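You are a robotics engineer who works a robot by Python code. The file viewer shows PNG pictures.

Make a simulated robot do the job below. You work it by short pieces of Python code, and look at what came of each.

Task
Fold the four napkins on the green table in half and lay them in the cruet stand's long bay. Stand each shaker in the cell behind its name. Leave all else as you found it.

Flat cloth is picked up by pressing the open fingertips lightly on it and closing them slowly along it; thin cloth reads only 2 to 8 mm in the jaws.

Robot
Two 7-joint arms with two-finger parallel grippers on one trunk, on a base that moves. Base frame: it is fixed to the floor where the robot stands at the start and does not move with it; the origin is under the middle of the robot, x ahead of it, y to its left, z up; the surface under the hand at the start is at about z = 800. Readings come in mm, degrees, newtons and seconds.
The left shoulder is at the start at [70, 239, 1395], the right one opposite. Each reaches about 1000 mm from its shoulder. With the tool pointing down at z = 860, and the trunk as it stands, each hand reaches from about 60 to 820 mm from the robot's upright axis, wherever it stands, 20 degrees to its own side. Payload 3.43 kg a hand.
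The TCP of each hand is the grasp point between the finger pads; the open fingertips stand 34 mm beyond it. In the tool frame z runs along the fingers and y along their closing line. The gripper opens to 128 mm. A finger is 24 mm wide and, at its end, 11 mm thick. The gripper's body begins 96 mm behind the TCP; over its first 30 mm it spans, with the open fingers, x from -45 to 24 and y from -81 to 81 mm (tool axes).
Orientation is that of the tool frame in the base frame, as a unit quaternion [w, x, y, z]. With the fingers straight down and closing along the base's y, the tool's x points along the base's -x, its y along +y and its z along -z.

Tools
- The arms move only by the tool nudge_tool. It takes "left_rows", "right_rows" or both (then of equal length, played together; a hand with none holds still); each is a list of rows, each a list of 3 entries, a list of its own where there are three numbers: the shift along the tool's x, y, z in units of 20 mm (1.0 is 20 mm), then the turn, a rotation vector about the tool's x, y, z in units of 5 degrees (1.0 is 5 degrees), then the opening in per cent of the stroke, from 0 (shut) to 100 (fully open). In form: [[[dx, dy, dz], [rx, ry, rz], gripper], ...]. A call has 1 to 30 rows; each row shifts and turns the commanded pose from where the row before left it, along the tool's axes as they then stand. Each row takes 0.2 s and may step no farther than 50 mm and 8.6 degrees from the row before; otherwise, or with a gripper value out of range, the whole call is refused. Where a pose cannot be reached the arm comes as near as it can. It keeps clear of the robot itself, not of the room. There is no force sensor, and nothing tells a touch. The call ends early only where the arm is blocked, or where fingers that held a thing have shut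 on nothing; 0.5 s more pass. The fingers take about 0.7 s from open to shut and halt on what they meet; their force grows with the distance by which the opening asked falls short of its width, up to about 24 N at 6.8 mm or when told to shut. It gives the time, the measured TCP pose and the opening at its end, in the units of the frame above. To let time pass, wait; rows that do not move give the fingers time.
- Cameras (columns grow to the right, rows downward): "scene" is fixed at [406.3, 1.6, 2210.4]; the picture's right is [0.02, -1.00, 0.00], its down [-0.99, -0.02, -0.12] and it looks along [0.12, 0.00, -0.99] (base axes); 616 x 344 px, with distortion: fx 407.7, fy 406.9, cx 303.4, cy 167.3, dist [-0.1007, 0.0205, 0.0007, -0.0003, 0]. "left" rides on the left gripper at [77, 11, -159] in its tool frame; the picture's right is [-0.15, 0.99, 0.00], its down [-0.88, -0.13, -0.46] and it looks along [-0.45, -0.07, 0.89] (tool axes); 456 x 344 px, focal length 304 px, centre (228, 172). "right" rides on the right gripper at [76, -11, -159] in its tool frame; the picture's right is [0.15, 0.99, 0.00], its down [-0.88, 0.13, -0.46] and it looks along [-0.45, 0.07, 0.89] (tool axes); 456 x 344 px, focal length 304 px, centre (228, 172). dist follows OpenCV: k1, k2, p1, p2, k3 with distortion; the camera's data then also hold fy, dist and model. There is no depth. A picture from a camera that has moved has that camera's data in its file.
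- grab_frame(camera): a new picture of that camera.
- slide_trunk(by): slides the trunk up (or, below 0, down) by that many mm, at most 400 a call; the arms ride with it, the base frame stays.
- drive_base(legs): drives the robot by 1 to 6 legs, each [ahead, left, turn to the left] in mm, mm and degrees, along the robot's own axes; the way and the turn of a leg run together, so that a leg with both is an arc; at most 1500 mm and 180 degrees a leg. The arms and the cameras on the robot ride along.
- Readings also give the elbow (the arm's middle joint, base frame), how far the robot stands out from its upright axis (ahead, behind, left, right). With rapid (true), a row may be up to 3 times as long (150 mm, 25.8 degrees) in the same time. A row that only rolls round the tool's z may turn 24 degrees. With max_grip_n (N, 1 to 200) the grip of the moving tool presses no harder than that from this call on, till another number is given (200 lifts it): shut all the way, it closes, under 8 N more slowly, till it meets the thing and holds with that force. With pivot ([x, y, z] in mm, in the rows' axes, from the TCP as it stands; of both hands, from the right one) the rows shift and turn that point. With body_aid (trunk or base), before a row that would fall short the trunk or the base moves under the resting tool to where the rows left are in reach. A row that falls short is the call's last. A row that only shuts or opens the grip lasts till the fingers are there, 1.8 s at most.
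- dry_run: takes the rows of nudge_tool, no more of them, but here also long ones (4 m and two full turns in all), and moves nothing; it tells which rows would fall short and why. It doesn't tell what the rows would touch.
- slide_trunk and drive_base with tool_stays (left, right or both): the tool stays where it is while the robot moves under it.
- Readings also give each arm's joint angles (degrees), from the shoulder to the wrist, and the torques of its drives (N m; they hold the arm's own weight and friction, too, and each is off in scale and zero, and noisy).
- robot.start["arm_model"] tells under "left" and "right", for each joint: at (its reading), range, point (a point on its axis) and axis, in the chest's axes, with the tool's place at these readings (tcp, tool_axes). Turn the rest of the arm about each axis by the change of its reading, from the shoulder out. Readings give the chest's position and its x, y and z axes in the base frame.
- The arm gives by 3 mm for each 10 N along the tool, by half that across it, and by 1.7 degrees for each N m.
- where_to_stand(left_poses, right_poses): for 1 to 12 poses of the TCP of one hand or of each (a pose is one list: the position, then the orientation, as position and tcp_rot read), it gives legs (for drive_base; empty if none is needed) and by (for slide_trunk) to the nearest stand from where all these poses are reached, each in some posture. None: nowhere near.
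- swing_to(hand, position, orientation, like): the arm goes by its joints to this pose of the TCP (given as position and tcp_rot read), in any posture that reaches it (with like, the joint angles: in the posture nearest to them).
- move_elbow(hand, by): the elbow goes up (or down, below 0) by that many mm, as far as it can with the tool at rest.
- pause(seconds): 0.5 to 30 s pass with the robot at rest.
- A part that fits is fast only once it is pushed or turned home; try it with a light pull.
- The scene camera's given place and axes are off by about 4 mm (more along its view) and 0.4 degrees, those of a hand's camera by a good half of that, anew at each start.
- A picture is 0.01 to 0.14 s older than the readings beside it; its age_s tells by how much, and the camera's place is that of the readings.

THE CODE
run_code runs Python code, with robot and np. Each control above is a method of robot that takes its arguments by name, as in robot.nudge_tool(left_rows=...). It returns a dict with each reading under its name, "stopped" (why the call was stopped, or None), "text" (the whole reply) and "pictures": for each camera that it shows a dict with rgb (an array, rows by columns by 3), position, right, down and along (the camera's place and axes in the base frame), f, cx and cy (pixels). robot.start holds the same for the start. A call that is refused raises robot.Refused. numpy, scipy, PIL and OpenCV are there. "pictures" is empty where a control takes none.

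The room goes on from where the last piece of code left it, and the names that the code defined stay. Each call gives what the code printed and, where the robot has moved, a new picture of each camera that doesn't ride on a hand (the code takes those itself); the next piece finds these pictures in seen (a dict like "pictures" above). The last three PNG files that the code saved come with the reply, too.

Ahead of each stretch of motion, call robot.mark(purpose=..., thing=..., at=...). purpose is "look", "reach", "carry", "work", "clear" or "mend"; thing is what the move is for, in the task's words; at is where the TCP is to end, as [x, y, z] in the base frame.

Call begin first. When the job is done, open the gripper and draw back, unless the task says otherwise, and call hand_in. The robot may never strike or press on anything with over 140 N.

Request:
begin()

```text
The code runs in /workdir/runs/start0.
t: 0.0
left_position: [510.4, 325.9, 1014.2]
left_tcp_rot: [-0.001, 0.0, 1.0, 0.0]
left_gripper_width: 128.0
left_joint angles: [48.0, 55.2, -57.8, 116.2, 67.8, -96.1, 53.2]
left_joint torques: [17.15, 7.95, 8.49, 3.15, -0.29, 0.07, 0.07]
left_elbow: [280.0, 575.0, 1229.0]
right_position: [512.7, -100.2, 1059.2]
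right_tcp_rot: [0.0, 0.001, 1.0, 0.0]
right_gripper_width: 128.0
right_joint angles: [114.9, 14.0, -141.2, 115.6, 97.7, -40.8, 86.9]
right_joint torques: [24.48, 0.8, 5.35, -2.41, -0.23, -0.17, 0.05]
right_elbow: [462.0, -323.0, 1549.0]
trunk travel left (down, up): [-875.0, 65.0]
robot x, y, heading: [3.8, -3.1, -0.1]
stands out: [560.0, 300.0, 660.0, 400.0]
chest position: [5.5, 1.6, 1394.7]
chest axes: [[1.0, 0.0, -0.0039], [0.0, 1.0, -0.0011], [0.0039, 0.0011, 1.0]]
at 0 s; pictures: scene
```

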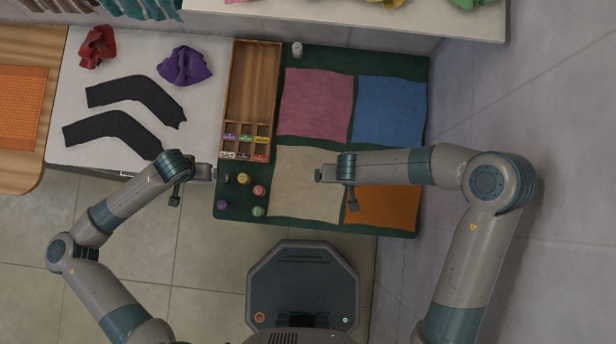

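```python
from PIL import Image
import cv2, json
print(robot.start.keys())
for k,v in robot.start.items():
    if k not in ('pictures','text'): print(k, v)
def save(p,name,s=2,crop=None):
    im=Image.fromarray(p['rgb'])
    if crop: im=im.crop(crop)
    im=im.resize((int(im.width*s),int(im.height*s)),Image.LANCZOS); im.save(name)
r=robot.grab_frame(camera='scene'); print(r.keys()); S0=r['pictures']['scene']
print({k:v for k,v in S0.items() if k!='rgb'})
save(S0,'s.png',5,(200,25,445,250))
L0=robot.grab_frame(camera='left')['pictures']['left']; save(L0,'l.png',2.5)
R0=robot.grab_frame(camera='right')['pictures']['right']; save(R0,'r.png',2.5)
print({k:v for k,v in L0.items() if k!='rgb'})
print({k:v for k,v in R0.items() if k!='rgb'})
```

```text
dict_keys(['stopped', 'text', 't', 'left_position', 'left_tcp_rot', 'left_gripper_width', 'left_joint angles', 'left_joint torques', 'left_elbow', 'right_position', 'right_tcp_rot', 'right_gripper_width', 'right_joint angles', 'right_joint torques', 'right_elbow', 'trunk travel left (down, up)', 'robot x, y, heading', 'stands out', 'chest position', 'chest axes', 'pictures', 'arm_model'])
stopped None
t 0.0
left_position [510.4, 325.9, 1014.2]
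left_tcp_rot [-0.001, 0.0, 1.0, 0.0]
left_gripper_width 128.0
left_joint angles [48.0, 55.2, -57.8, 116.2, 67.8, -96.1, 53.2]
left_joint torques [17.15, 7.95, 8.49, 3.15, -0.29, 0.07, 0.07]
left_elbow [280.0, 575.0, 1229.0]
right_position [512.7, -100.2, 1059.2]
right_tcp_rot [0.0, 0.001, 1.0, 0.0]
right_gripper_width 128.0
right_joint angles [114.9, 14.0, -141.2, 115.6, 97.7, -40.8, 86.9]
right_joint torques [24.48, 0.8, 5.35, -2.41, -0.23, -0.17, 0.05]
right_elbow [462.0, -323.0, 1549.0]
trunk travel left (down, up) [-875.0, 65.0]
robot x, y, heading [3.8, -3.1, -0.1]
stands out [560.0, 300.0, 660.0, 400.0]
chest position [5.5, 1.6, 1394.7]
chest axes [[1.0, 0.0, -0.0039], [0.0, 1.0, -0.0011], [0.0039, 0.0011, 1.0]]
arm_model {'left': {'at': [47.95, 55.2, -57.75, 116.21, 67.79, -96.06, 53.16], 'range': [[-66.0, 170.0], [-23.0, 147.0], [-147.0, 147.0], [2.0, 144.0], [-164.0, 164.0], [-115.0, 115.0], [-172.0, 172.0]], 'point': [[64.5, 161.7, 0.8], [64.5, 237.9, 0.9], [119.2, 343.5, -47.9], [275.2, 574.1, -163.9], [364.4, 505.5, -164.3], [500.8, 323.3, -139.5], [501.2, 323.4, -194.5]], 'axis': [[0.0, -1.0, -0.0011], [0.6668, -0.0008, 0.7452], [-0.4253, -0.8216, 0.3797], [-0.2375, -0.3035, -0.9228], [-0.5957, 0.7959, -0.1085], [-0.8001, -0.5998, -0.0065], [-0.007, -0.0015, 1.0]], 'slides': [False, False, False, False, False, False, False], 'tcp': [502.4, 323.6, -375.5], 'tool_axes': [[-1.0, -0.0003, -0.007], [-0.0003, 1.0, 0.0015], [0.007, 0.0015, -1.0]]}, 'right': {'at': [114.89, 13.97, -141.16, 115.63, 97.66, -40.79, 86.88], 'range': [[-66.0, 170.0], [-23.0, 147.0], [-147.0, 147.0], [2.0, 144.0], [-164.0, 164.0], [-115.0, 115.0], [-172.0, 172.0]], 'point': [[64.5, -164.9, 0.4], [64.5, -241.0, 0.3], [177.5, -272.1, 53.2], [456.2, -324.8, 155.8], [493.2, -252.8, 77.5], [502.7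, -103.1, -95.4], [503.1, -103.0, -150.4]], 'axis': [[0.0, -1.0, -0.0011], [0.4244, 0.001, -0.9055], [0.8787, -0.2419, 0.4116], [-0.0959, 0.7551, 0.6485], [0.0416, 0.654, -0.7553], [0.9984, -0.0556, 0.0069], [0.007, 0.0022, -1.0]], 'slides': [False, False, False, False, False, False, False], 'tcp': [504.4, -102.6, -331.4], 'tool_axes': [[-1.0, 0.0012, -0.007], [0.0012, 1.0, 0.0022], [0.007, 0.0022, -1.0]]}}
dict_keys(['stopped', 'text', 'taken', 'pictures'])
{'position': array([4.0630e+02, 1.6000e+00, 2.2104e+03]), 'right': array([ 0.0233, -0.9997,  0.    ]), 'down': array([-0.993 , -0.0232, -0.1156]), 'along': array([ 0.1156,  0.0027, -0.9933]), 'f': 407.7, 'cx': 303.4, 'cy': 167.3, 'fy': 406.9, 'dist': array([-0.1007,  0.0205,  0.0007, -0.0003,  0.    ]), 'model': 'radial', 'age_s': 0.111}
{'position': array([ 435. ,  337.6, 1174.3]), 'right': array([ 0.1468,  0.9892, -0.0011]), 'down': array([ 0.8813, -0.1303,  0.4543]), 'along': array([ 0.4493, -0.0677, -0.8908]), 'f': 303.7, 'cx': 228.0, 'cy': 172.0, 'age_s': 0.134}
{'position': array([ 436.7, -111.4, 1218.3]), 'right': array([-0.1448,  0.9895,  0.    ]), 'down': array([0.8814, 0.129 , 0.4543]), 'along': array([ 0.4496,  0.0659, -0.8908]), 'f': 303.7, 'cx': 228.0, 'cy': 172.0, 'age_s': 0.123}
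at 0 s; pictures: s.png, l.png, r.png
```

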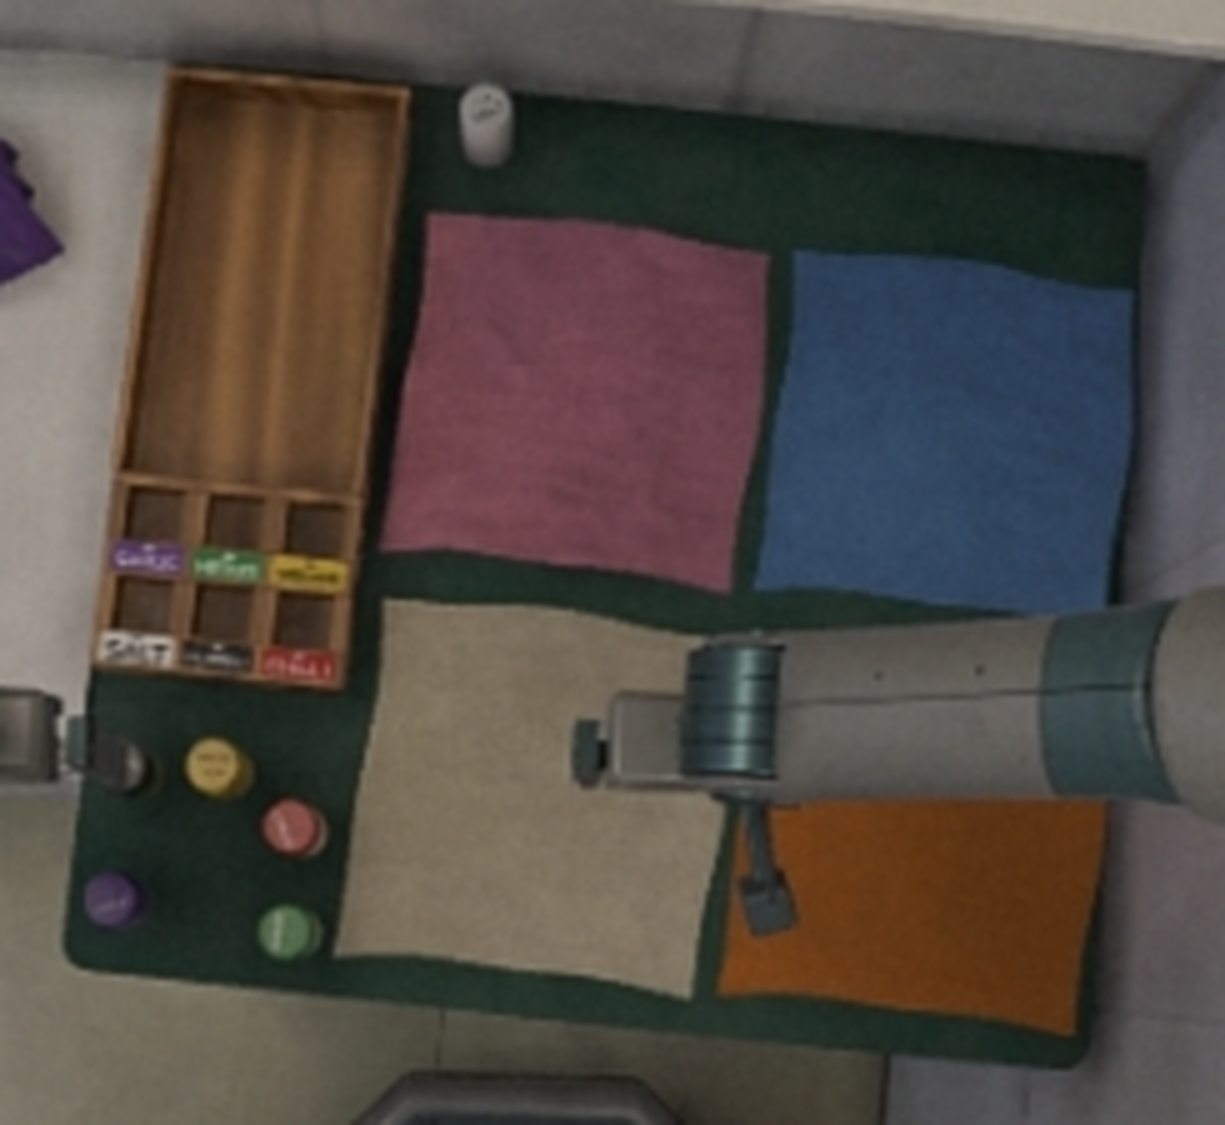

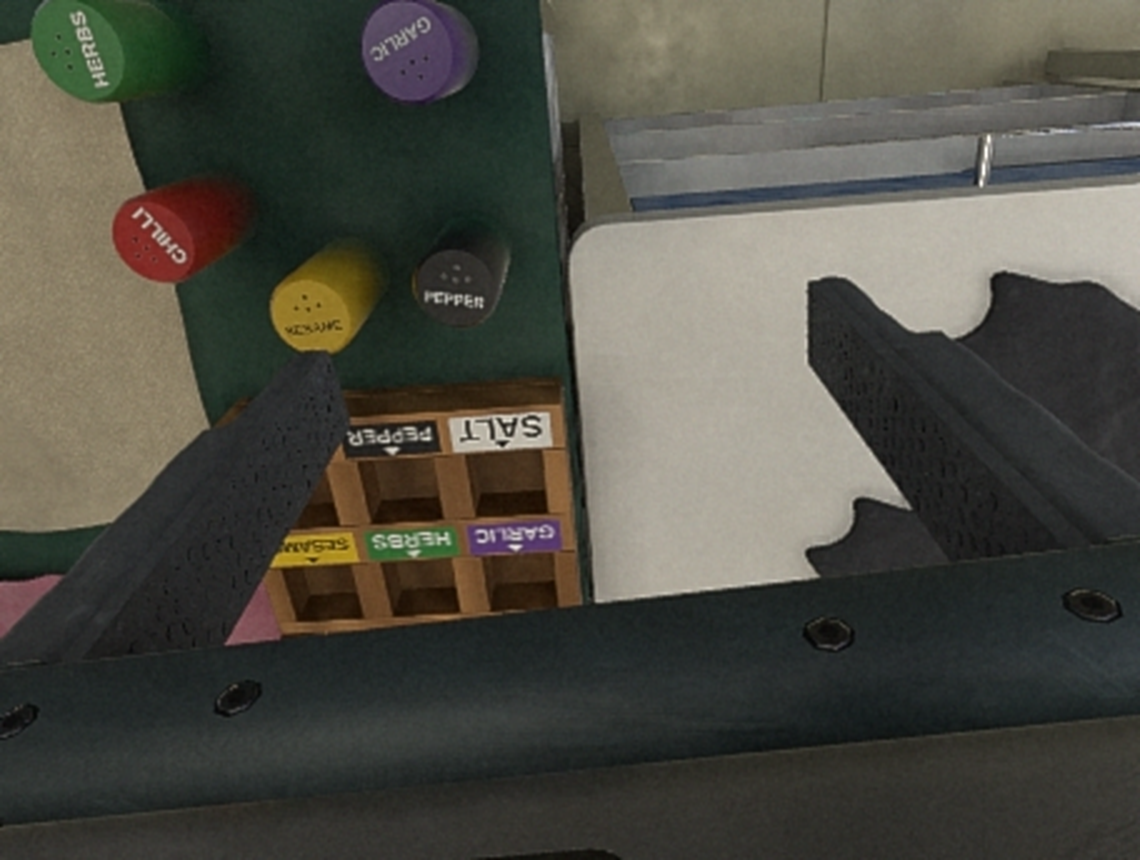

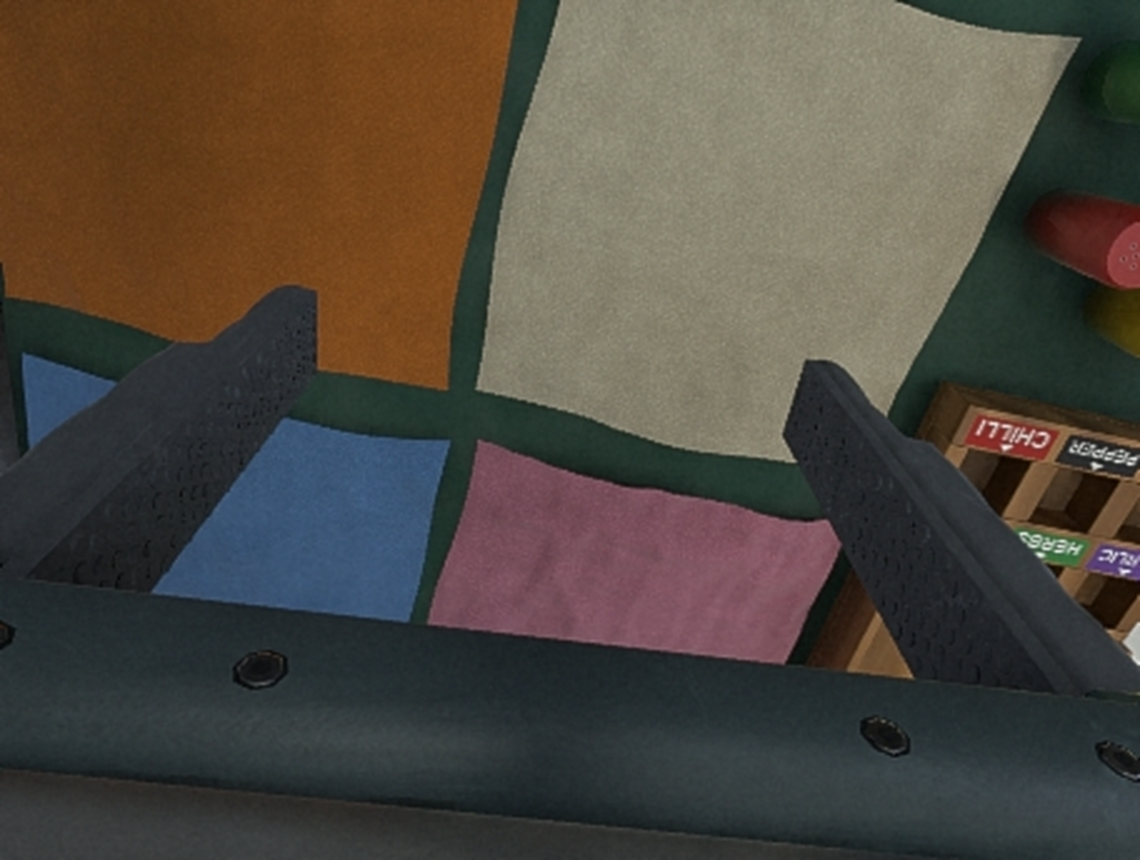

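```python
from scipy.spatial.transform import Rotation as Rot
def ray(p,u,v):
    if 'dist' in p and p.get('dist') is not None:
        K=np.array([[p['f'],0,p['cx']],[0,p.get('fy',p['f']),p['cy']],[0,0,1]])
        x,y=cv2.undistortPoints(np.array([[[u,v]]],float),K,np.array(p['dist'],float))[0,0]
    else:
        x,y=(u-p['cx'])/p['f'],(v-p['cy'])/p['f']
    d=np.array(p['right'])*x+np.array(p['down'])*y+np.array(p['along'])
    return np.array(p['position'],float),d/np.linalg.norm(d)
def onz(p,u,v,z):
    o,d=ray(p,u,v); return o+d*(z-o[2])/d[2]
def proj(p,X):
    X=np.atleast_2d(np.array(X,float))-np.array(p['position'])
    c=np.stack([X@np.array(p['right']),X@np.array(p['down']),X@np.array(p['along'])],1)
    if 'dist' in p and p.get('dist') is not None:
        K=np.array([[p['f'],0,p['cx']],[0,p.get('fy',p['f']),p['cy']],[0,0,1]])
        return cv2.projectPoints(c,np.zeros(3),np.zeros(3),K,np.array(p['dist'],float))[0][:,0]
    return np.stack([c[:,0]/c[:,2]*p['f']+p['cx'],c[:,1]/c[:,2]*p['f']+p['cy']],1)
def tri(obs):
    A=np.zeros((3,3));b=np.zeros(3);rs=[]
    for p,u,v in obs:
        o,d=ray(p,u,v);M=np.eye(3)-np.outer(d,d);A+=M;b+=M@o;rs.append((o,M))
    X=np.linalg.solve(A,b)
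    return X.round(1),[round(float(np.linalg.norm(M@(X-o))),1) for o,M in rs]
def grab(cam,n=4):
    ps=[robot.grab_frame(camera=cam)['pictures'][cam] for i in range(n)]
    p=dict(ps[-1]); p['rgb']=np.mean([q['rgb'].astype(float) for q in ps],0).round().astype(np.uint8); return p
def ortho(p,z,xr,yr,s=1.0):
    # top view: up=+x, left=+y
    xs=np.arange(xr[1],xr[0],-1/s); ys=np.arange(yr[1],yr[0],-1/s)
    XX,YY=np.meshgrid(xs,ys,indexing='ij')
    uv=proj(p,np.stack([XX.ravel(),YY.ravel(),np.full(XX.size,z)],1)).reshape(XX.shape+(2,)).astype(np.float32)
    return cv2.remap(p['rgb'],uv[...,0],uv[...,1],cv2.INTER_CUBIC)
def gridimg(im,xr,yr,s,step=50):
    im=im.copy()
    for x in range(int(np.ceil(xr[0]/step))*step,int(xr[1])+1,step):
        v=int(round((xr[1]-x)*s)); ov=im.copy(); cv2.line(ov,(0,v),(im.shape[1],v),(255,255,255),1); im=cv2.addWeighted(ov,.3,im,.7,0); cv2.putText(im,str(x),(2,v-2),0,.4,(255,255,0),1)
    for y in range(int(np.ceil(yr[0]/step))*step,int(yr[1])+1,step):
        u=int(round((yr[1]-y)*s)); ov=im.copy(); cv2.line(ov,(u,0),(u,im.shape[0]),(255,255,255),1); im=cv2.addWeighted(ov,.3,im,.7,0); cv2.putText(im,str(y),(u+2,12),0,.4,(255,255,0),1)
    return im
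S0=grab('scene',8);L0=grab('left',6);R0=grab('right',6)
def s5(u,v): return (S0,200+(u+.5)/5-.5,25+(v+.5)/5-.5)
def h(p,u,v,s=2.5): return (p,(u+.5)/s-.5,(v+.5)/s-.5)
print('beige near left',tri([s5(335,955),h(R0,1082,38)]))
print('pink near right',tri([s5(731,592),h(R0,478,439)]))
print('blue near left',tri([s5(755,588),h(R0,450,440)]))
print('salt lab',tri([s5(136,650),h(L0,500,431)]))
print('pepper lab',tri([s5(217,658),h(L0,390,438),h(R0,1105,453)]))
print('herbs lab',tri([s5(229,566),h(L0,412,544),h(R0,1046,548)]))
print('garlic top',tri([s5(111,899),h(L0,408,51)]))
print('herbs top',tri([s5(285,932),h(L0,78,51)]))
print('chilli top',tri([s5(291,827),h(L0,155,239)]))
print('sesame top',tri([s5(212,766),h(L0,311,315)]))
xr=(300,1020);yr=(-480,380)
Image.fromarray(gridimg(ortho(S0,800,xr,yr,1.5),xr,yr,1.5)).save('s.png')
save(S0,'s2.png',2.5)
```

```text
beige near left (array([399.7, 126.7, 815.5]), [0.2, 0.2])
pink near right (array([ 658.4, -138.5,  807.2]), [2.2, 2.2])
blue near left (array([ 662.1, -155.5,  805.9]), [2.2, 2.2])
salt lab (array([607.7, 272.7, 818.6]), [1.7, 1.7])
pepper lab (array([598.5, 217.9, 835.8]), [5.7, 3.6, 3.4])
herbs lab (array([664.2, 212.5, 835.6]), [5.7, 4.1, 4.1])
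garlic top (array([430.9, 275.1, 849.8]), [2.5, 2.5])
herbs top (array([412.5, 156.5, 860.6]), [1.9, 1.9])
chilli top (array([482.8, 155. , 855.8]), [1.4, 1.4])
sesame top (array([523.4, 209.5, 855.6]), [0.5, 0.5])
at 0 s; pictures: s.png, s2.png
```

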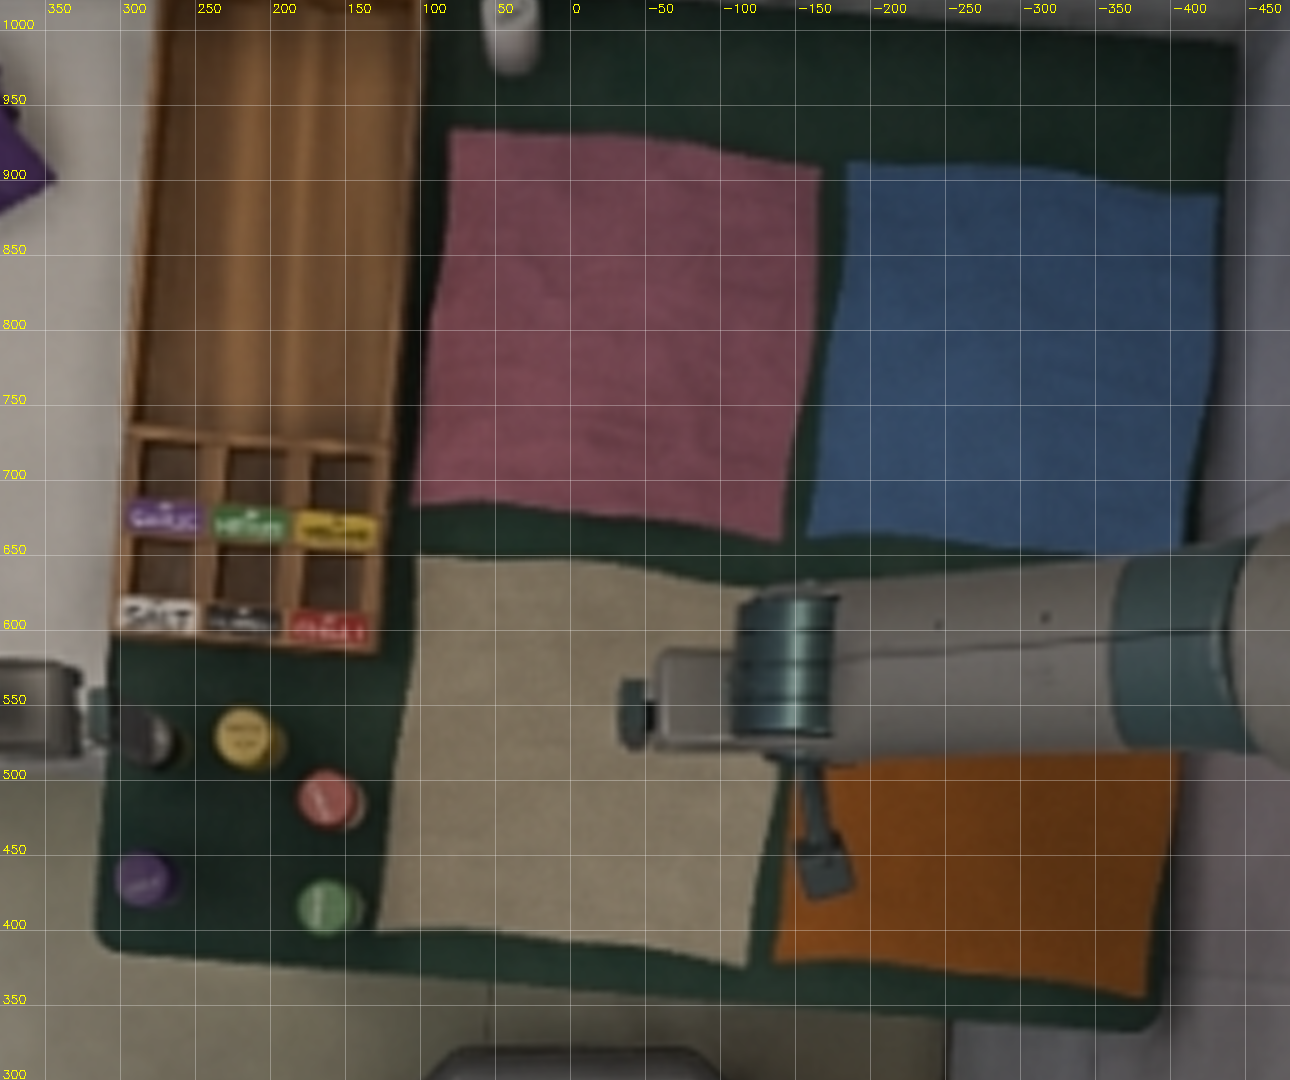

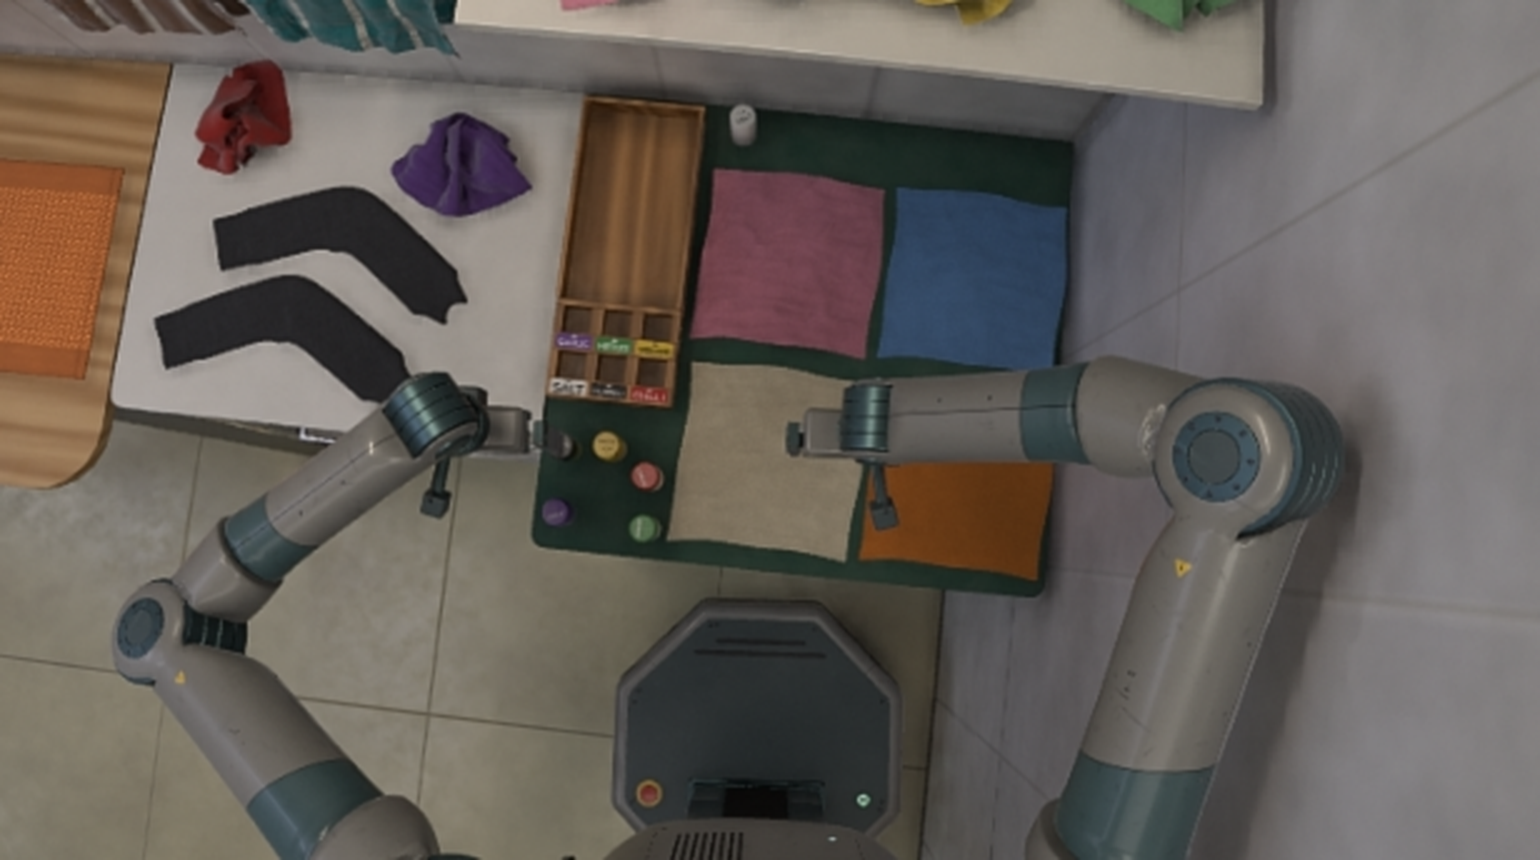

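```python
save(L0,'l.png',8,(195,0,275,110))
r=robot.dry_run(left_rows=[[[-10,-5,5],[0,0,0],50]])
print(r)
r=robot.dry_run(right_rows=[[[-20,0,10],[0,0,0],50]])
print(r)
def quat(Rm): 
    q=Rot.from_matrix(Rm).as_quat(); return [float(q[3]),float(q[0]),float(q[1]),float(q[2])]
def qmat(q): return Rot.from_quat([q[1],q[2],q[3],q[0]]).as_matrix()
Rdown=np.diag([-1.,1,-1])
def ori(yaw=0,tilt=0,side=0):
    # yaw about z; tilt>0: fingers point forward (wrist nearer robot); side>0: fingers point to the left
    return Rot.from_euler('z',yaw,degrees=True).as_matrix()@Rot.from_euler('x',side,degrees=True).as_matrix()@Rot.from_euler('y',-tilt,degrees=True).as_matrix()@Rdown
print(ori(0,30))
print(robot.where_to_stand(left_poses=[[965,190,845]+quat(ori(-5,25))],right_poses=[[785,205,845]+quat(ori(-5,30))]))
print(robot.where_to_stand(left_poses=[[965,190,845]+quat(ori(-5,0))]))
# walls and shelf
for nm,(u,v),z in [('floorwall1',(942,595),0),('floorwall2',(925,850),0),('corner',(1073,140),803),('backwall',(585,95),803),('tab fr',(1040,597),803),('tab fl',(535,545),803),('base fl',(705,600),300),('base fr',(820,602),300),('base l',(615,690),300),('base r',(900,690),300)]:
    print(nm,onz(S0,u/2.5,v/2.5,z).round())
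for z in (1200,1300,1400,1500,1600): print(z,onz(S0,1260/2.5,105/2.5,z).round(),onz(S0,455/2.5,25/2.5,z).round())
```

```text
{'stopped': None, 'text': 'every row is in reach', 'every row is in reach': '', 'pictures': {}}
{'stopped': None, 'text': 'right hand would fall short: row 1 (row 1: the arm is stretched; short by 139.0 mm and 0.0 degrees; no clear posture reaches the last pose from here; it does with the base 200.0 mm ahead and 0.0 to the left and the trunk moved by -150.0; with body_aid the robot looks for a place from which the rows are in reach)', 'right hand would fall short': 'row 1 (row 1: the arm is stretched; short by 139.0 mm and 0.0 degrees; no clear posture reaches the last pose from here; it does with the base 200.0 mm ahead and 0.0 to the left and the trunk moved by -150.0; with body_aid the robot looks for a place from which the rows are in reach)', 'pictures': {}}
[[-0.8660254  0.         0.5      ]
 [ 0.         1.         0.       ]
 [-0.5        0.        -0.8660254]]
{'stopped': None, 'text': 'legs: [[75.0, 300.0, 0.0], [0.0, 0.0, -30.0]]\nby: -300.0', 'legs': [[75.0, 300.0, 0.0], [0.0, 0.0, -30.0]], 'by': -300.0, 'pictures': {}}
{'stopped': None, 'text': 'legs: [[75.0, 300.0, 0.0], [0.0, 0.0, -60.0]]\nby: -300.0', 'legs': [[75.0, 300.0, 0.0], [0.0, 0.0, -60.0]], 'by': -300.0, 'pictures': {}}
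floorwall1 [ 289. -396.    0.]
floorwall2 [-252. -367.    0.]
corner [ 991. -445.  803.]
backwall [1042.  270.  803.]
tab fr [ 331. -388.  803.]
tab fl [387. 309. 803.]
base fl [286.  98. 300.]
base fr [ 288. -115.  300.]
base l [117. 260. 300.]
base r [ 129. -266.  300.]
1200 [ 876. -526. 1200.] [ 942.  340. 1200.]
1300 [ 829. -474. 1300.] [ 889.  306. 1300.]
1400 [ 783. -422. 1400.] [ 836.  273. 1400.]
1500 [ 736. -369. 1500.] [ 783.  239. 1500.]
1600 [ 690. -317. 1600.] [ 730.  206. 1600.]
at 0 s; pictures: scene, l.png
```

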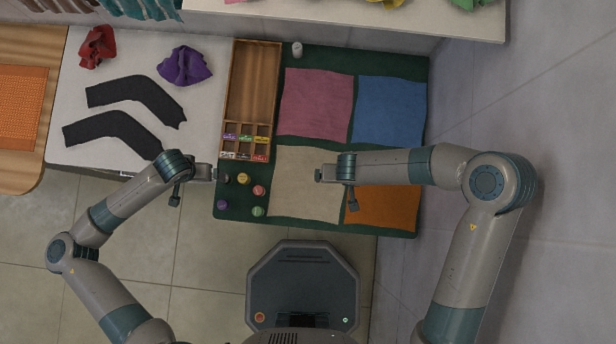

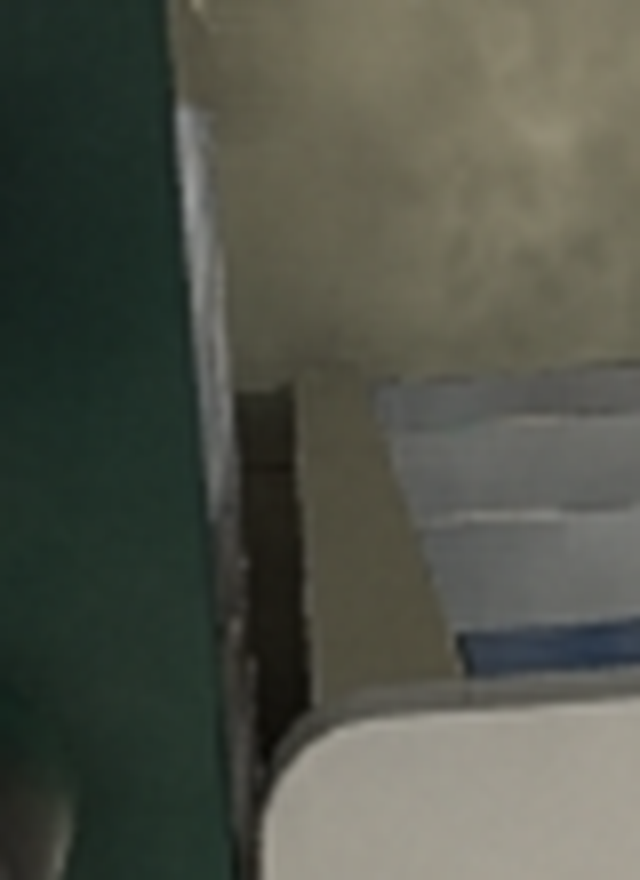

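```python
AM=robot.start['arm_model']
from scipy.optimize import least_squares
def rodr(a,t):
    K=np.array([[0,-a[2],a[1]],[a[2],0,-a[0]],[-a[1],a[0],0]]); return np.eye(3)+np.sin(t)*K+(1-np.cos(t))*K@K
MOD={}
for s in AM:
    m=AM[s]; ax=np.array(m['axis']); ax/=np.linalg.norm(ax,axis=1)[:,None]
    T=np.array(m['tool_axes']).T; U,_,V=np.linalg.svd(T); 
    MOD[s]=dict(at=np.array(m['at']),ax=ax,pt=np.array(m['point']),tcp=np.array(m['tcp']),R=U@V,rng=np.array(m['range']))
def fk(s,q,jac=False):
    m=MOD[s]; R=np.eye(3); t=np.zeros(3); P=[];A=[]
    for i in range(7):
        P.append(R@m['pt'][i]+t);A.append(R@m['ax'][i])
        Ri=rodr(m['ax'][i],np.radians(q[i]-m['at'][i])); ti=m['pt'][i]-Ri@m['pt'][i]
        t=R@ti+t; R=R@Ri
    p=R@m['tcp']+t; Rt=R@m['R']; P=np.array(P);A=np.array(A)
    if jac:
        J=np.vstack([np.cross(A,p-P).T,A.T*300]); return p,Rt,P,J
    return p,Rt,P
for s in MOD:
    q=MOD[s]['at'].copy()
    out=[]
    for j4 in (2,10,20,30,40,50,60,90,120,144):
        q[3]=j4; p,Rt,P=fk(s,q); out.append((j4,round(np.linalg.norm(P[5]-P[1]))))
    print(s,out,np.linalg.norm(p-P[5]))
    p,Rt,P=fk(s,np.zeros(7)); print(p.round(),Rt.round(2),P.round())
```

```text
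left [(2, 766), (10, 768), (20, 765), (30, 756), (40, 742), (50, 722), (60, 697), (90, 591), (120, 446), (144, 311)] 236.0056143399983
[   68.   239. -1000.] [[-1.  0.  0.]
 [ 0.  1.  0.]
 [-0.  0. -1.]] [[  64.  162.    1.]
 [  65.  238.    1.]
 [  65.  238. -128.]
 [  99.  238. -427.]
 [  67.  238. -535.]
 [  68.  239. -764.]
 [  68.  239. -819.]]
right [(2, 766), (10, 768), (20, 765), (30, 756), (40, 742), (50, 722), (60, 697), (90, 591), (120, 446), (144, 311)] 236.00665244861213
[   68.  -240. -1001.] [[-1.  0.  0.]
 [ 0.  1.  0.]
 [-0.  0. -1.]] [[  64. -165.    0.]
 [  64. -241.    0.]
 [  65. -241. -128.]
 [  99. -241. -428.]
 [  66. -240. -536.]
 [  67. -240. -765.]
 [  67. -240. -820.]]
at 0 s; pictures: none, as the robot has not moved
```

```python
xr=(560,1060);yr=(0,340)
Image.fromarray(gridimg(ortho(S0,835,xr,yr,2.6),xr,yr,2.6)).save('s.png')
xr=(380,760);yr=(90,340)
a=gridimg(ortho(L0,835,xr,yr,2.6),xr,yr,2.6); b=gridimg(ortho(R0,835,xr,yr,2.6),xr,yr,2.6)
Image.fromarray(np.hstack([a,b])).save('l.png')
xr=(330,900);yr=(-450,200)
Image.fromarray(gridimg(ortho(R0,803,xr,yr,1.8),xr,yr,1.8)).save('r.png')
```

```text
at 0 s; pictures: s.png, l.png, r.png
```

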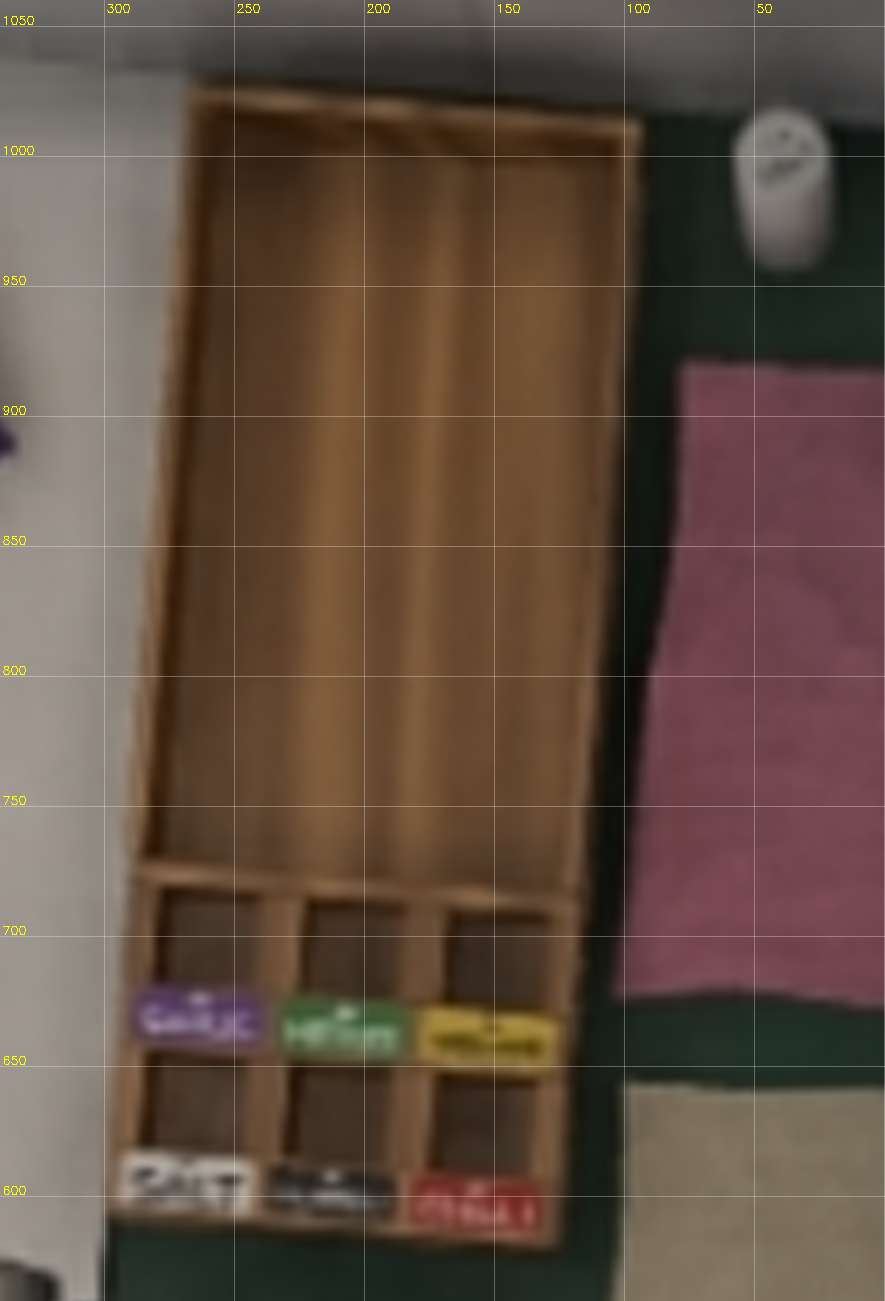

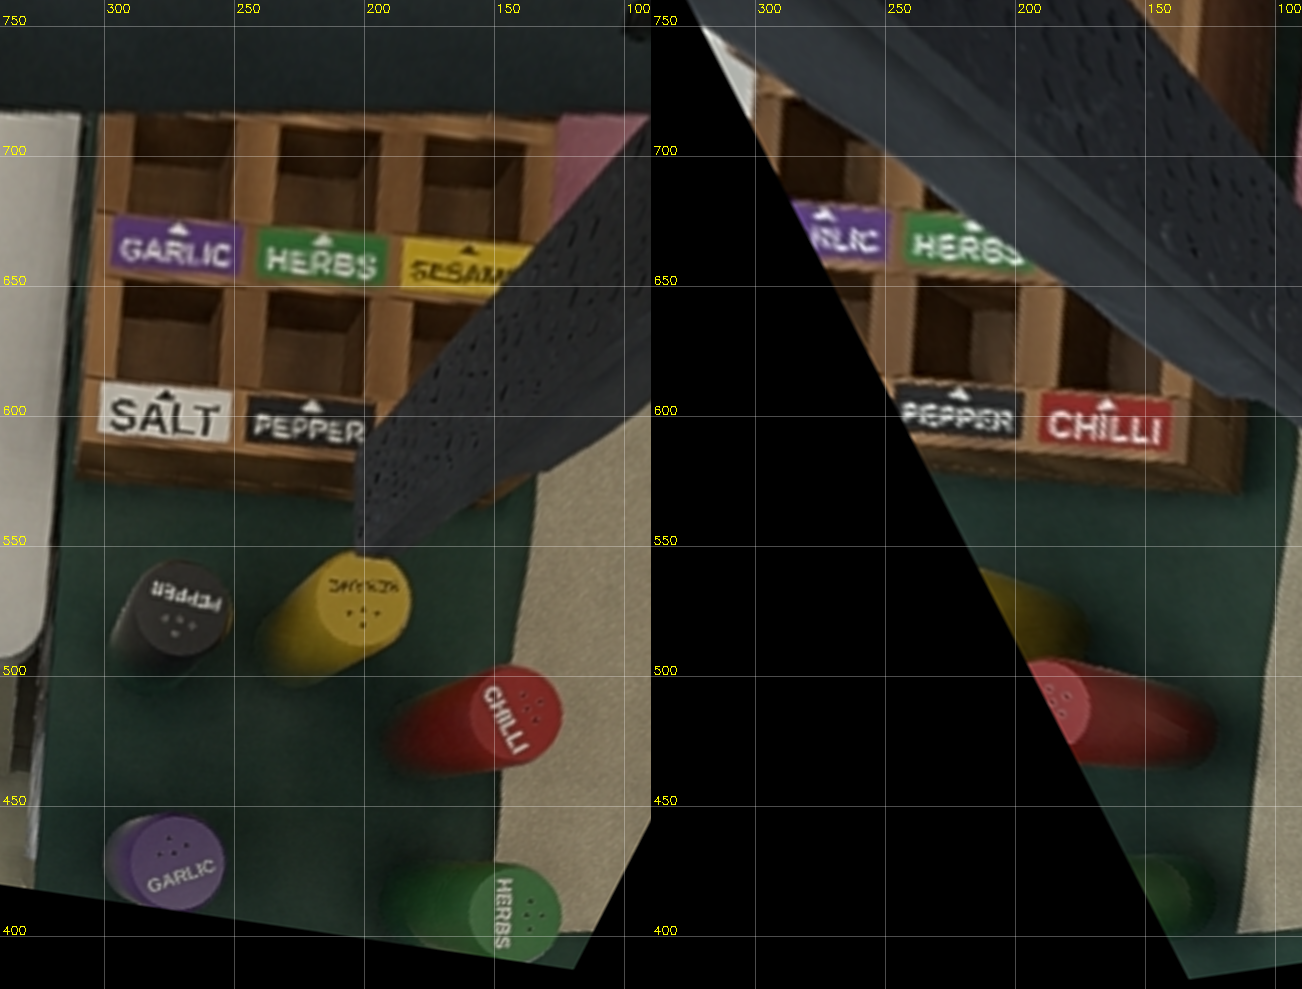

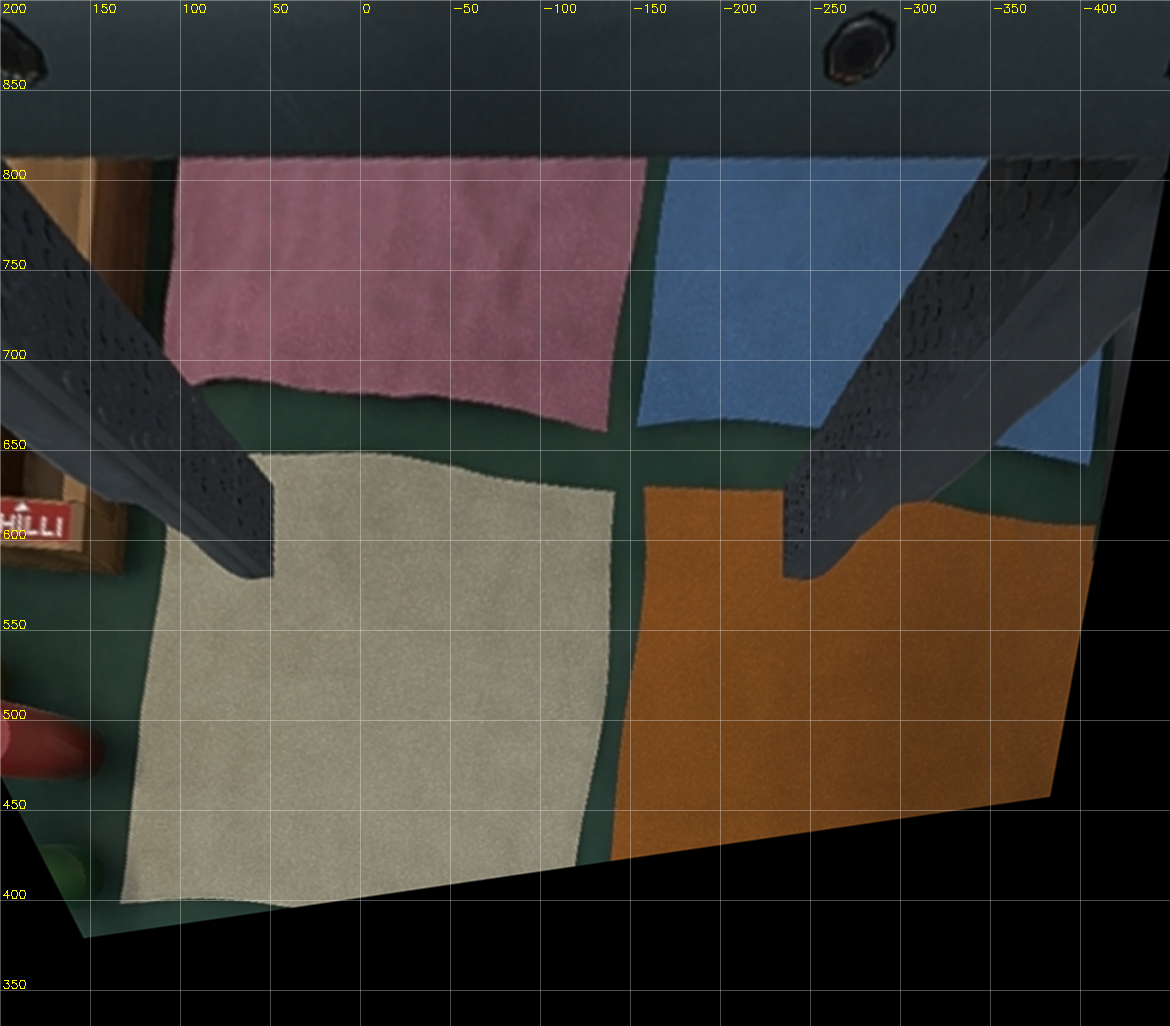

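```python
def chestT(bx,by,hd,cz): return np.array([bx,by,cz]),Rot.from_euler('z',hd,degrees=True).as_matrix()
def ik(s,q0,p,R,C,it=60,null=None):
    c,Rc=C; pc=Rc.T@(p-c); Rt=Rc.T@R; q=np.array(q0,float); rng=MOD[s]['rng']
    for i in range(it):
        pp,RR,P,J=fk(s,q,True)
        e=np.concatenate([pc-pp,Rot.from_matrix(Rt@RR.T).as_rotvec()*300])
        if np.linalg.norm(e)<0.3: break
        n=np.linalg.norm(e); ee=e*min(1,60/n)
        dq=J.T@np.linalg.solve(J@J.T+100*np.eye(6),ee)
        q=np.clip(q+np.degrees(dq),rng[:,0]+1,rng[:,1]-1)
    return q,np.linalg.norm(e)
def family(s,q,p,R,C,step=6,n=40):
    out=[q]
    for sg in (1,-1):
        qq=q.copy(); prev=None
        for k in range(n):
            J=fk(s,qq,True)[3]; v=np.linalg.svd(J)[2][-1]
            if prev is None: v=v*np.sign(v[2])*sg
            elif v@prev<0: v=-v
            prev=v; q2=qq+v*step; rng=MOD[s]['rng']
            if (q2<rng[:,0]+1).any() or (q2>rng[:,1]-1).any(): break
            qq,e=ik(s,q2,p,R,C)
            if e>1: break
            out.append(qq) if sg>0 else out.insert(0,qq)
    return out
def pts(s,q,C):
    c,Rc=C; p,R,P=fk(s,q); return (Rc@P.T).T+c,Rc@p+c,Rc@R
def wallR(P): return P[...,1]-(-381-0.06*P[...,0]-0.012*np.maximum(P[...,0]-300,0))
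def spheres(s,q,C):
    P,p,R=pts(s,q,C); S=[]
    for t in np.linspace(0,1,8): S.append((*(P[1]*(1-t)+P[3]*t),58 if t in(0,1) else 50))
    for t in np.linspace(0.1,1,9): S.append((*(P[3]*(1-t)+P[5]*t),48 if t<.4 else 42))
    for l,r in [((0,0,-190),42),((-10,0,-150),40),((-10,50,-115),36),((-10,-50,-115),36),((-10,0,-115),36),((83,11 if s=='left' else -11,-162),22),((50,0,-175),14),((0,0,-50),20),((0,0,15),18)]:
        S.append((*(p+R@np.array(l)),r))
    return np.array(S)
def gap(A,B): return (np.linalg.norm(A[:,None,:3]-B[None,:,:3],axis=2)-A[:,None,3]-B[None,:,3]).min()
def tipPose(tip,yaw,tilt,side=0):
    R=ori(yaw,tilt,side); return np.array(tip,float)-34*R[:,2],R
qL=np.array(robot.start['left_joint angles']);qR=np.array(robot.start['right_joint angles'])
TASK=dict(beige=((608,-13),(418,3)),orange=((587,-279),(397,-263)),pink=((892,-38),(702,-20)),blue=((873,-301),(683,-285)),bay=((961,250),(771,265)),bay0=((952,130),(762,145)))
def test(name,farhand,stand,tf,tn,z=802):
    C=chestT(*stand); f,n=TASK[name]; res={}
    for s,q0 in (('left',qL),('right',qR)):
        tip,t=(f,tf) if s==farhand else (n,tn)
        p,R=tipPose([*tip,z],-5,t); q,e=ik(s,q0,p,R,C,200)
        if e>1: print(name,farhand,stand,s,'unreachable',round(e)); return
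        res[s]=(q,family(s,q,p,R,C))
    A=spheres('left',res['left'][0],C);B=spheres('right',res['right'][0],C)
    print(name,farhand,stand,'gap',round(gap(A,B)),'wall',round((wallR(B[:,:3])-B[:,3]).min()))
    for s in res:
        q,F=res[s]; print('   ',s,q.round(),'elbow',pts(s,q,C)[0][3].round(),'range',pts(s,F[0],C)[0][3].round(),pts(s,F[-1],C)[0][3].round())
    F=res['right'][1]
    print('    right family (gap,wall):',[(round(gap(A,B)),round((wallR(B[:,:3])-B[:,3]).min())) for B in [spheres('right',q,C) for q in F[::4]]])
for a in [('beige','right',(60,200,0,1240),10,20),('orange','right',(55,130,-5,1240),10,20),('pink','right',(60,130,5,1240),22,32),('blue','right',(50,50,-5,1240),22,32),('bay','right',(60,280,15,1240),25,35),
          ('beige','left',(55,150,-15,1240),0,10),('orange','left',(50,100,-25,1240),0,10),('pink','left',(50,100,-20,1240),22,32),('blue','left',(35,0,-30,1240),30,38),('bay','left',(60,220,-15,1240),22,32)]:
    test(*a)
```

```text
beige right (60, 200, 0, 1240) gap 64 wall 136
    left [  48.  -12.  -91.  108.   31. -114.  101.] elbow [432. 319. 966.] range [ 512.  259. 1190.] [432. 319. 966.]
    right [ 107.   27. -146.  115.   68.  -41.  100.] elbow [ 506. -220. 1326.] range [ 506. -220. 1326.] [ 348. -229.  925.]
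    right family (gap,wall): [(64, 136), (64, 85), (64, 52), (64, 36), (64, 34), (64, 46), (64, 72), (42, 115)]
orange right (55, 130, -5, 1240) left unreachable 153
pink right (60, 130, 5, 1240) gap 55 wall 188
    left [ 55.  -8. -80.  80.  23. -87.  71.] elbow [ 460.  315. 1008.] range [ 508.  231. 1265.] [340. 222. 915.]
    right [  97.   17. -143.   67.   96.  -35.   64.] elbow [ 569. -172. 1263.] range [ 569. -172. 1263.] [464.   3. 973.]
    right family (gap,wall): [(55, 188), (55, 153), (55, 130), (55, 119), (55, 121), (55, 137), (32, 165), (7, 205), (-22, 227), (-55, 227), (-75, 227)]
blue right (50, 50, -5, 1240) left unreachable 22
bay right (60, 280, 15, 1240) gap 53 wall 398
    left [ 56.  -5. -77.  76.  25. -75.  57.] elbow [ 424.  556. 1013.] range [ 484.  460. 1276.] [328. 422. 921.]
    right [  92.   13. -142.   52.  101.  -39.   65.] elbow [ 613.   99. 1229.] range [ 612.  106. 1235.] [ 512.  230. 1017.]
    right family (gap,wall): [(53, 398), (53, 398), (53, 398), (53, 398), (53, 398), (53, 398), (47, 398), (31, 398), (10, 398), (-18, 398), (-45, 398)]
beige left (55, 150, -15, 1240) gap 69 wall 163
    left [  56.   10.  -67.   89.   56. -103.   78.] elbow [ 540.  313. 1014.] range [ 569.  206. 1327.] [502. 291. 967.]
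    right [ 105.    0. -142.  133.   51.  -49.  135.] elbow [ 466. -190. 1326.] range [ 467. -172. 1339.] [ 295. -298.  944.]
    right family (gap,wall): [(69, 181), (69, 113), (69, 59), (69, 26), (69, 15), (69, 24)]
orange left (50, 100, -25, 1240) gap 69 wall -133
    left [ 62.  -7. -66.  58.  53. -96.  77.] elbow [ 517.   52. 1058.] range [ 512.  -15. 1269.] [415.   2. 996.]
    right [ 105.   28. -146.  128.   53.  -44.   93.] elbow [ 274. -473. 1318.] range [ 274. -473. 1318.] [  91. -412.  914.]
    right family (gap,wall): [(69, -133), (69, -173), (69, -194), (69, -200), (69, -192), (69, -171), (69, -135), (69, -83)]
pink left (50, 100, -20, 1240) gap 55 wall 156
    left [ 64.  13. -63.  55.  41. -77.  53.] elbow [ 579.  234. 1067.] range [ 602.  172. 1247.] [ 464.   51. 1022.]
    right [ 100.  -11. -141.   91.   54.  -41.  115.] elbow [ 452. -196. 1291.] range [ 452. -180. 1301.] [257. -58. 888.]
    right family (gap,wall): [(55, 172), (55, 113), (55, 72), (55, 50), (55, 50), (55, 70), (55, 108), (55, 162), (55, 176)]
blue left (35, 0, -30, 1240) gap 47 wall -88
    left [ 65.   7. -65.  45.  31. -72.  63.] elbow [ 564.   -2. 1072.] range [ 574.  -53. 1213.] [ 445. -122. 1036.]
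    right [  96.   -1. -139.   90.   38.  -36.  108.] elbow [ 354. -433. 1263.] range [ 364. -409. 1282.] [ 213. -195.  889.]
    right family (gap,wall): [(47, -63), (47, -110), (47, -144), (47, -159), (47, -154), (47, -128), (47, -84), (47, -24), (47, 47), (47, 57)]
bay left (60, 220, -15, 1240) gap 33 wall 297
    left [ 64.  20. -60.  49.  46. -71.  36.] elbow [ 581.  448. 1077.] range [ 612.  402. 1232.] [ 547.  214. 1171.]
    right [  92.  -22. -133.   66.   71.  -47.   97.] elbow [ 483.   46. 1230.] range [ 483.   46. 1230.] [369.  72. 960.]
    right family (gap,wall): [(33, 297), (33, 297), (33, 297), (33, 297), (33, 297), (33, 297), (33, 297)]
at 0 s; pictures: none, as the robot has not moved
```

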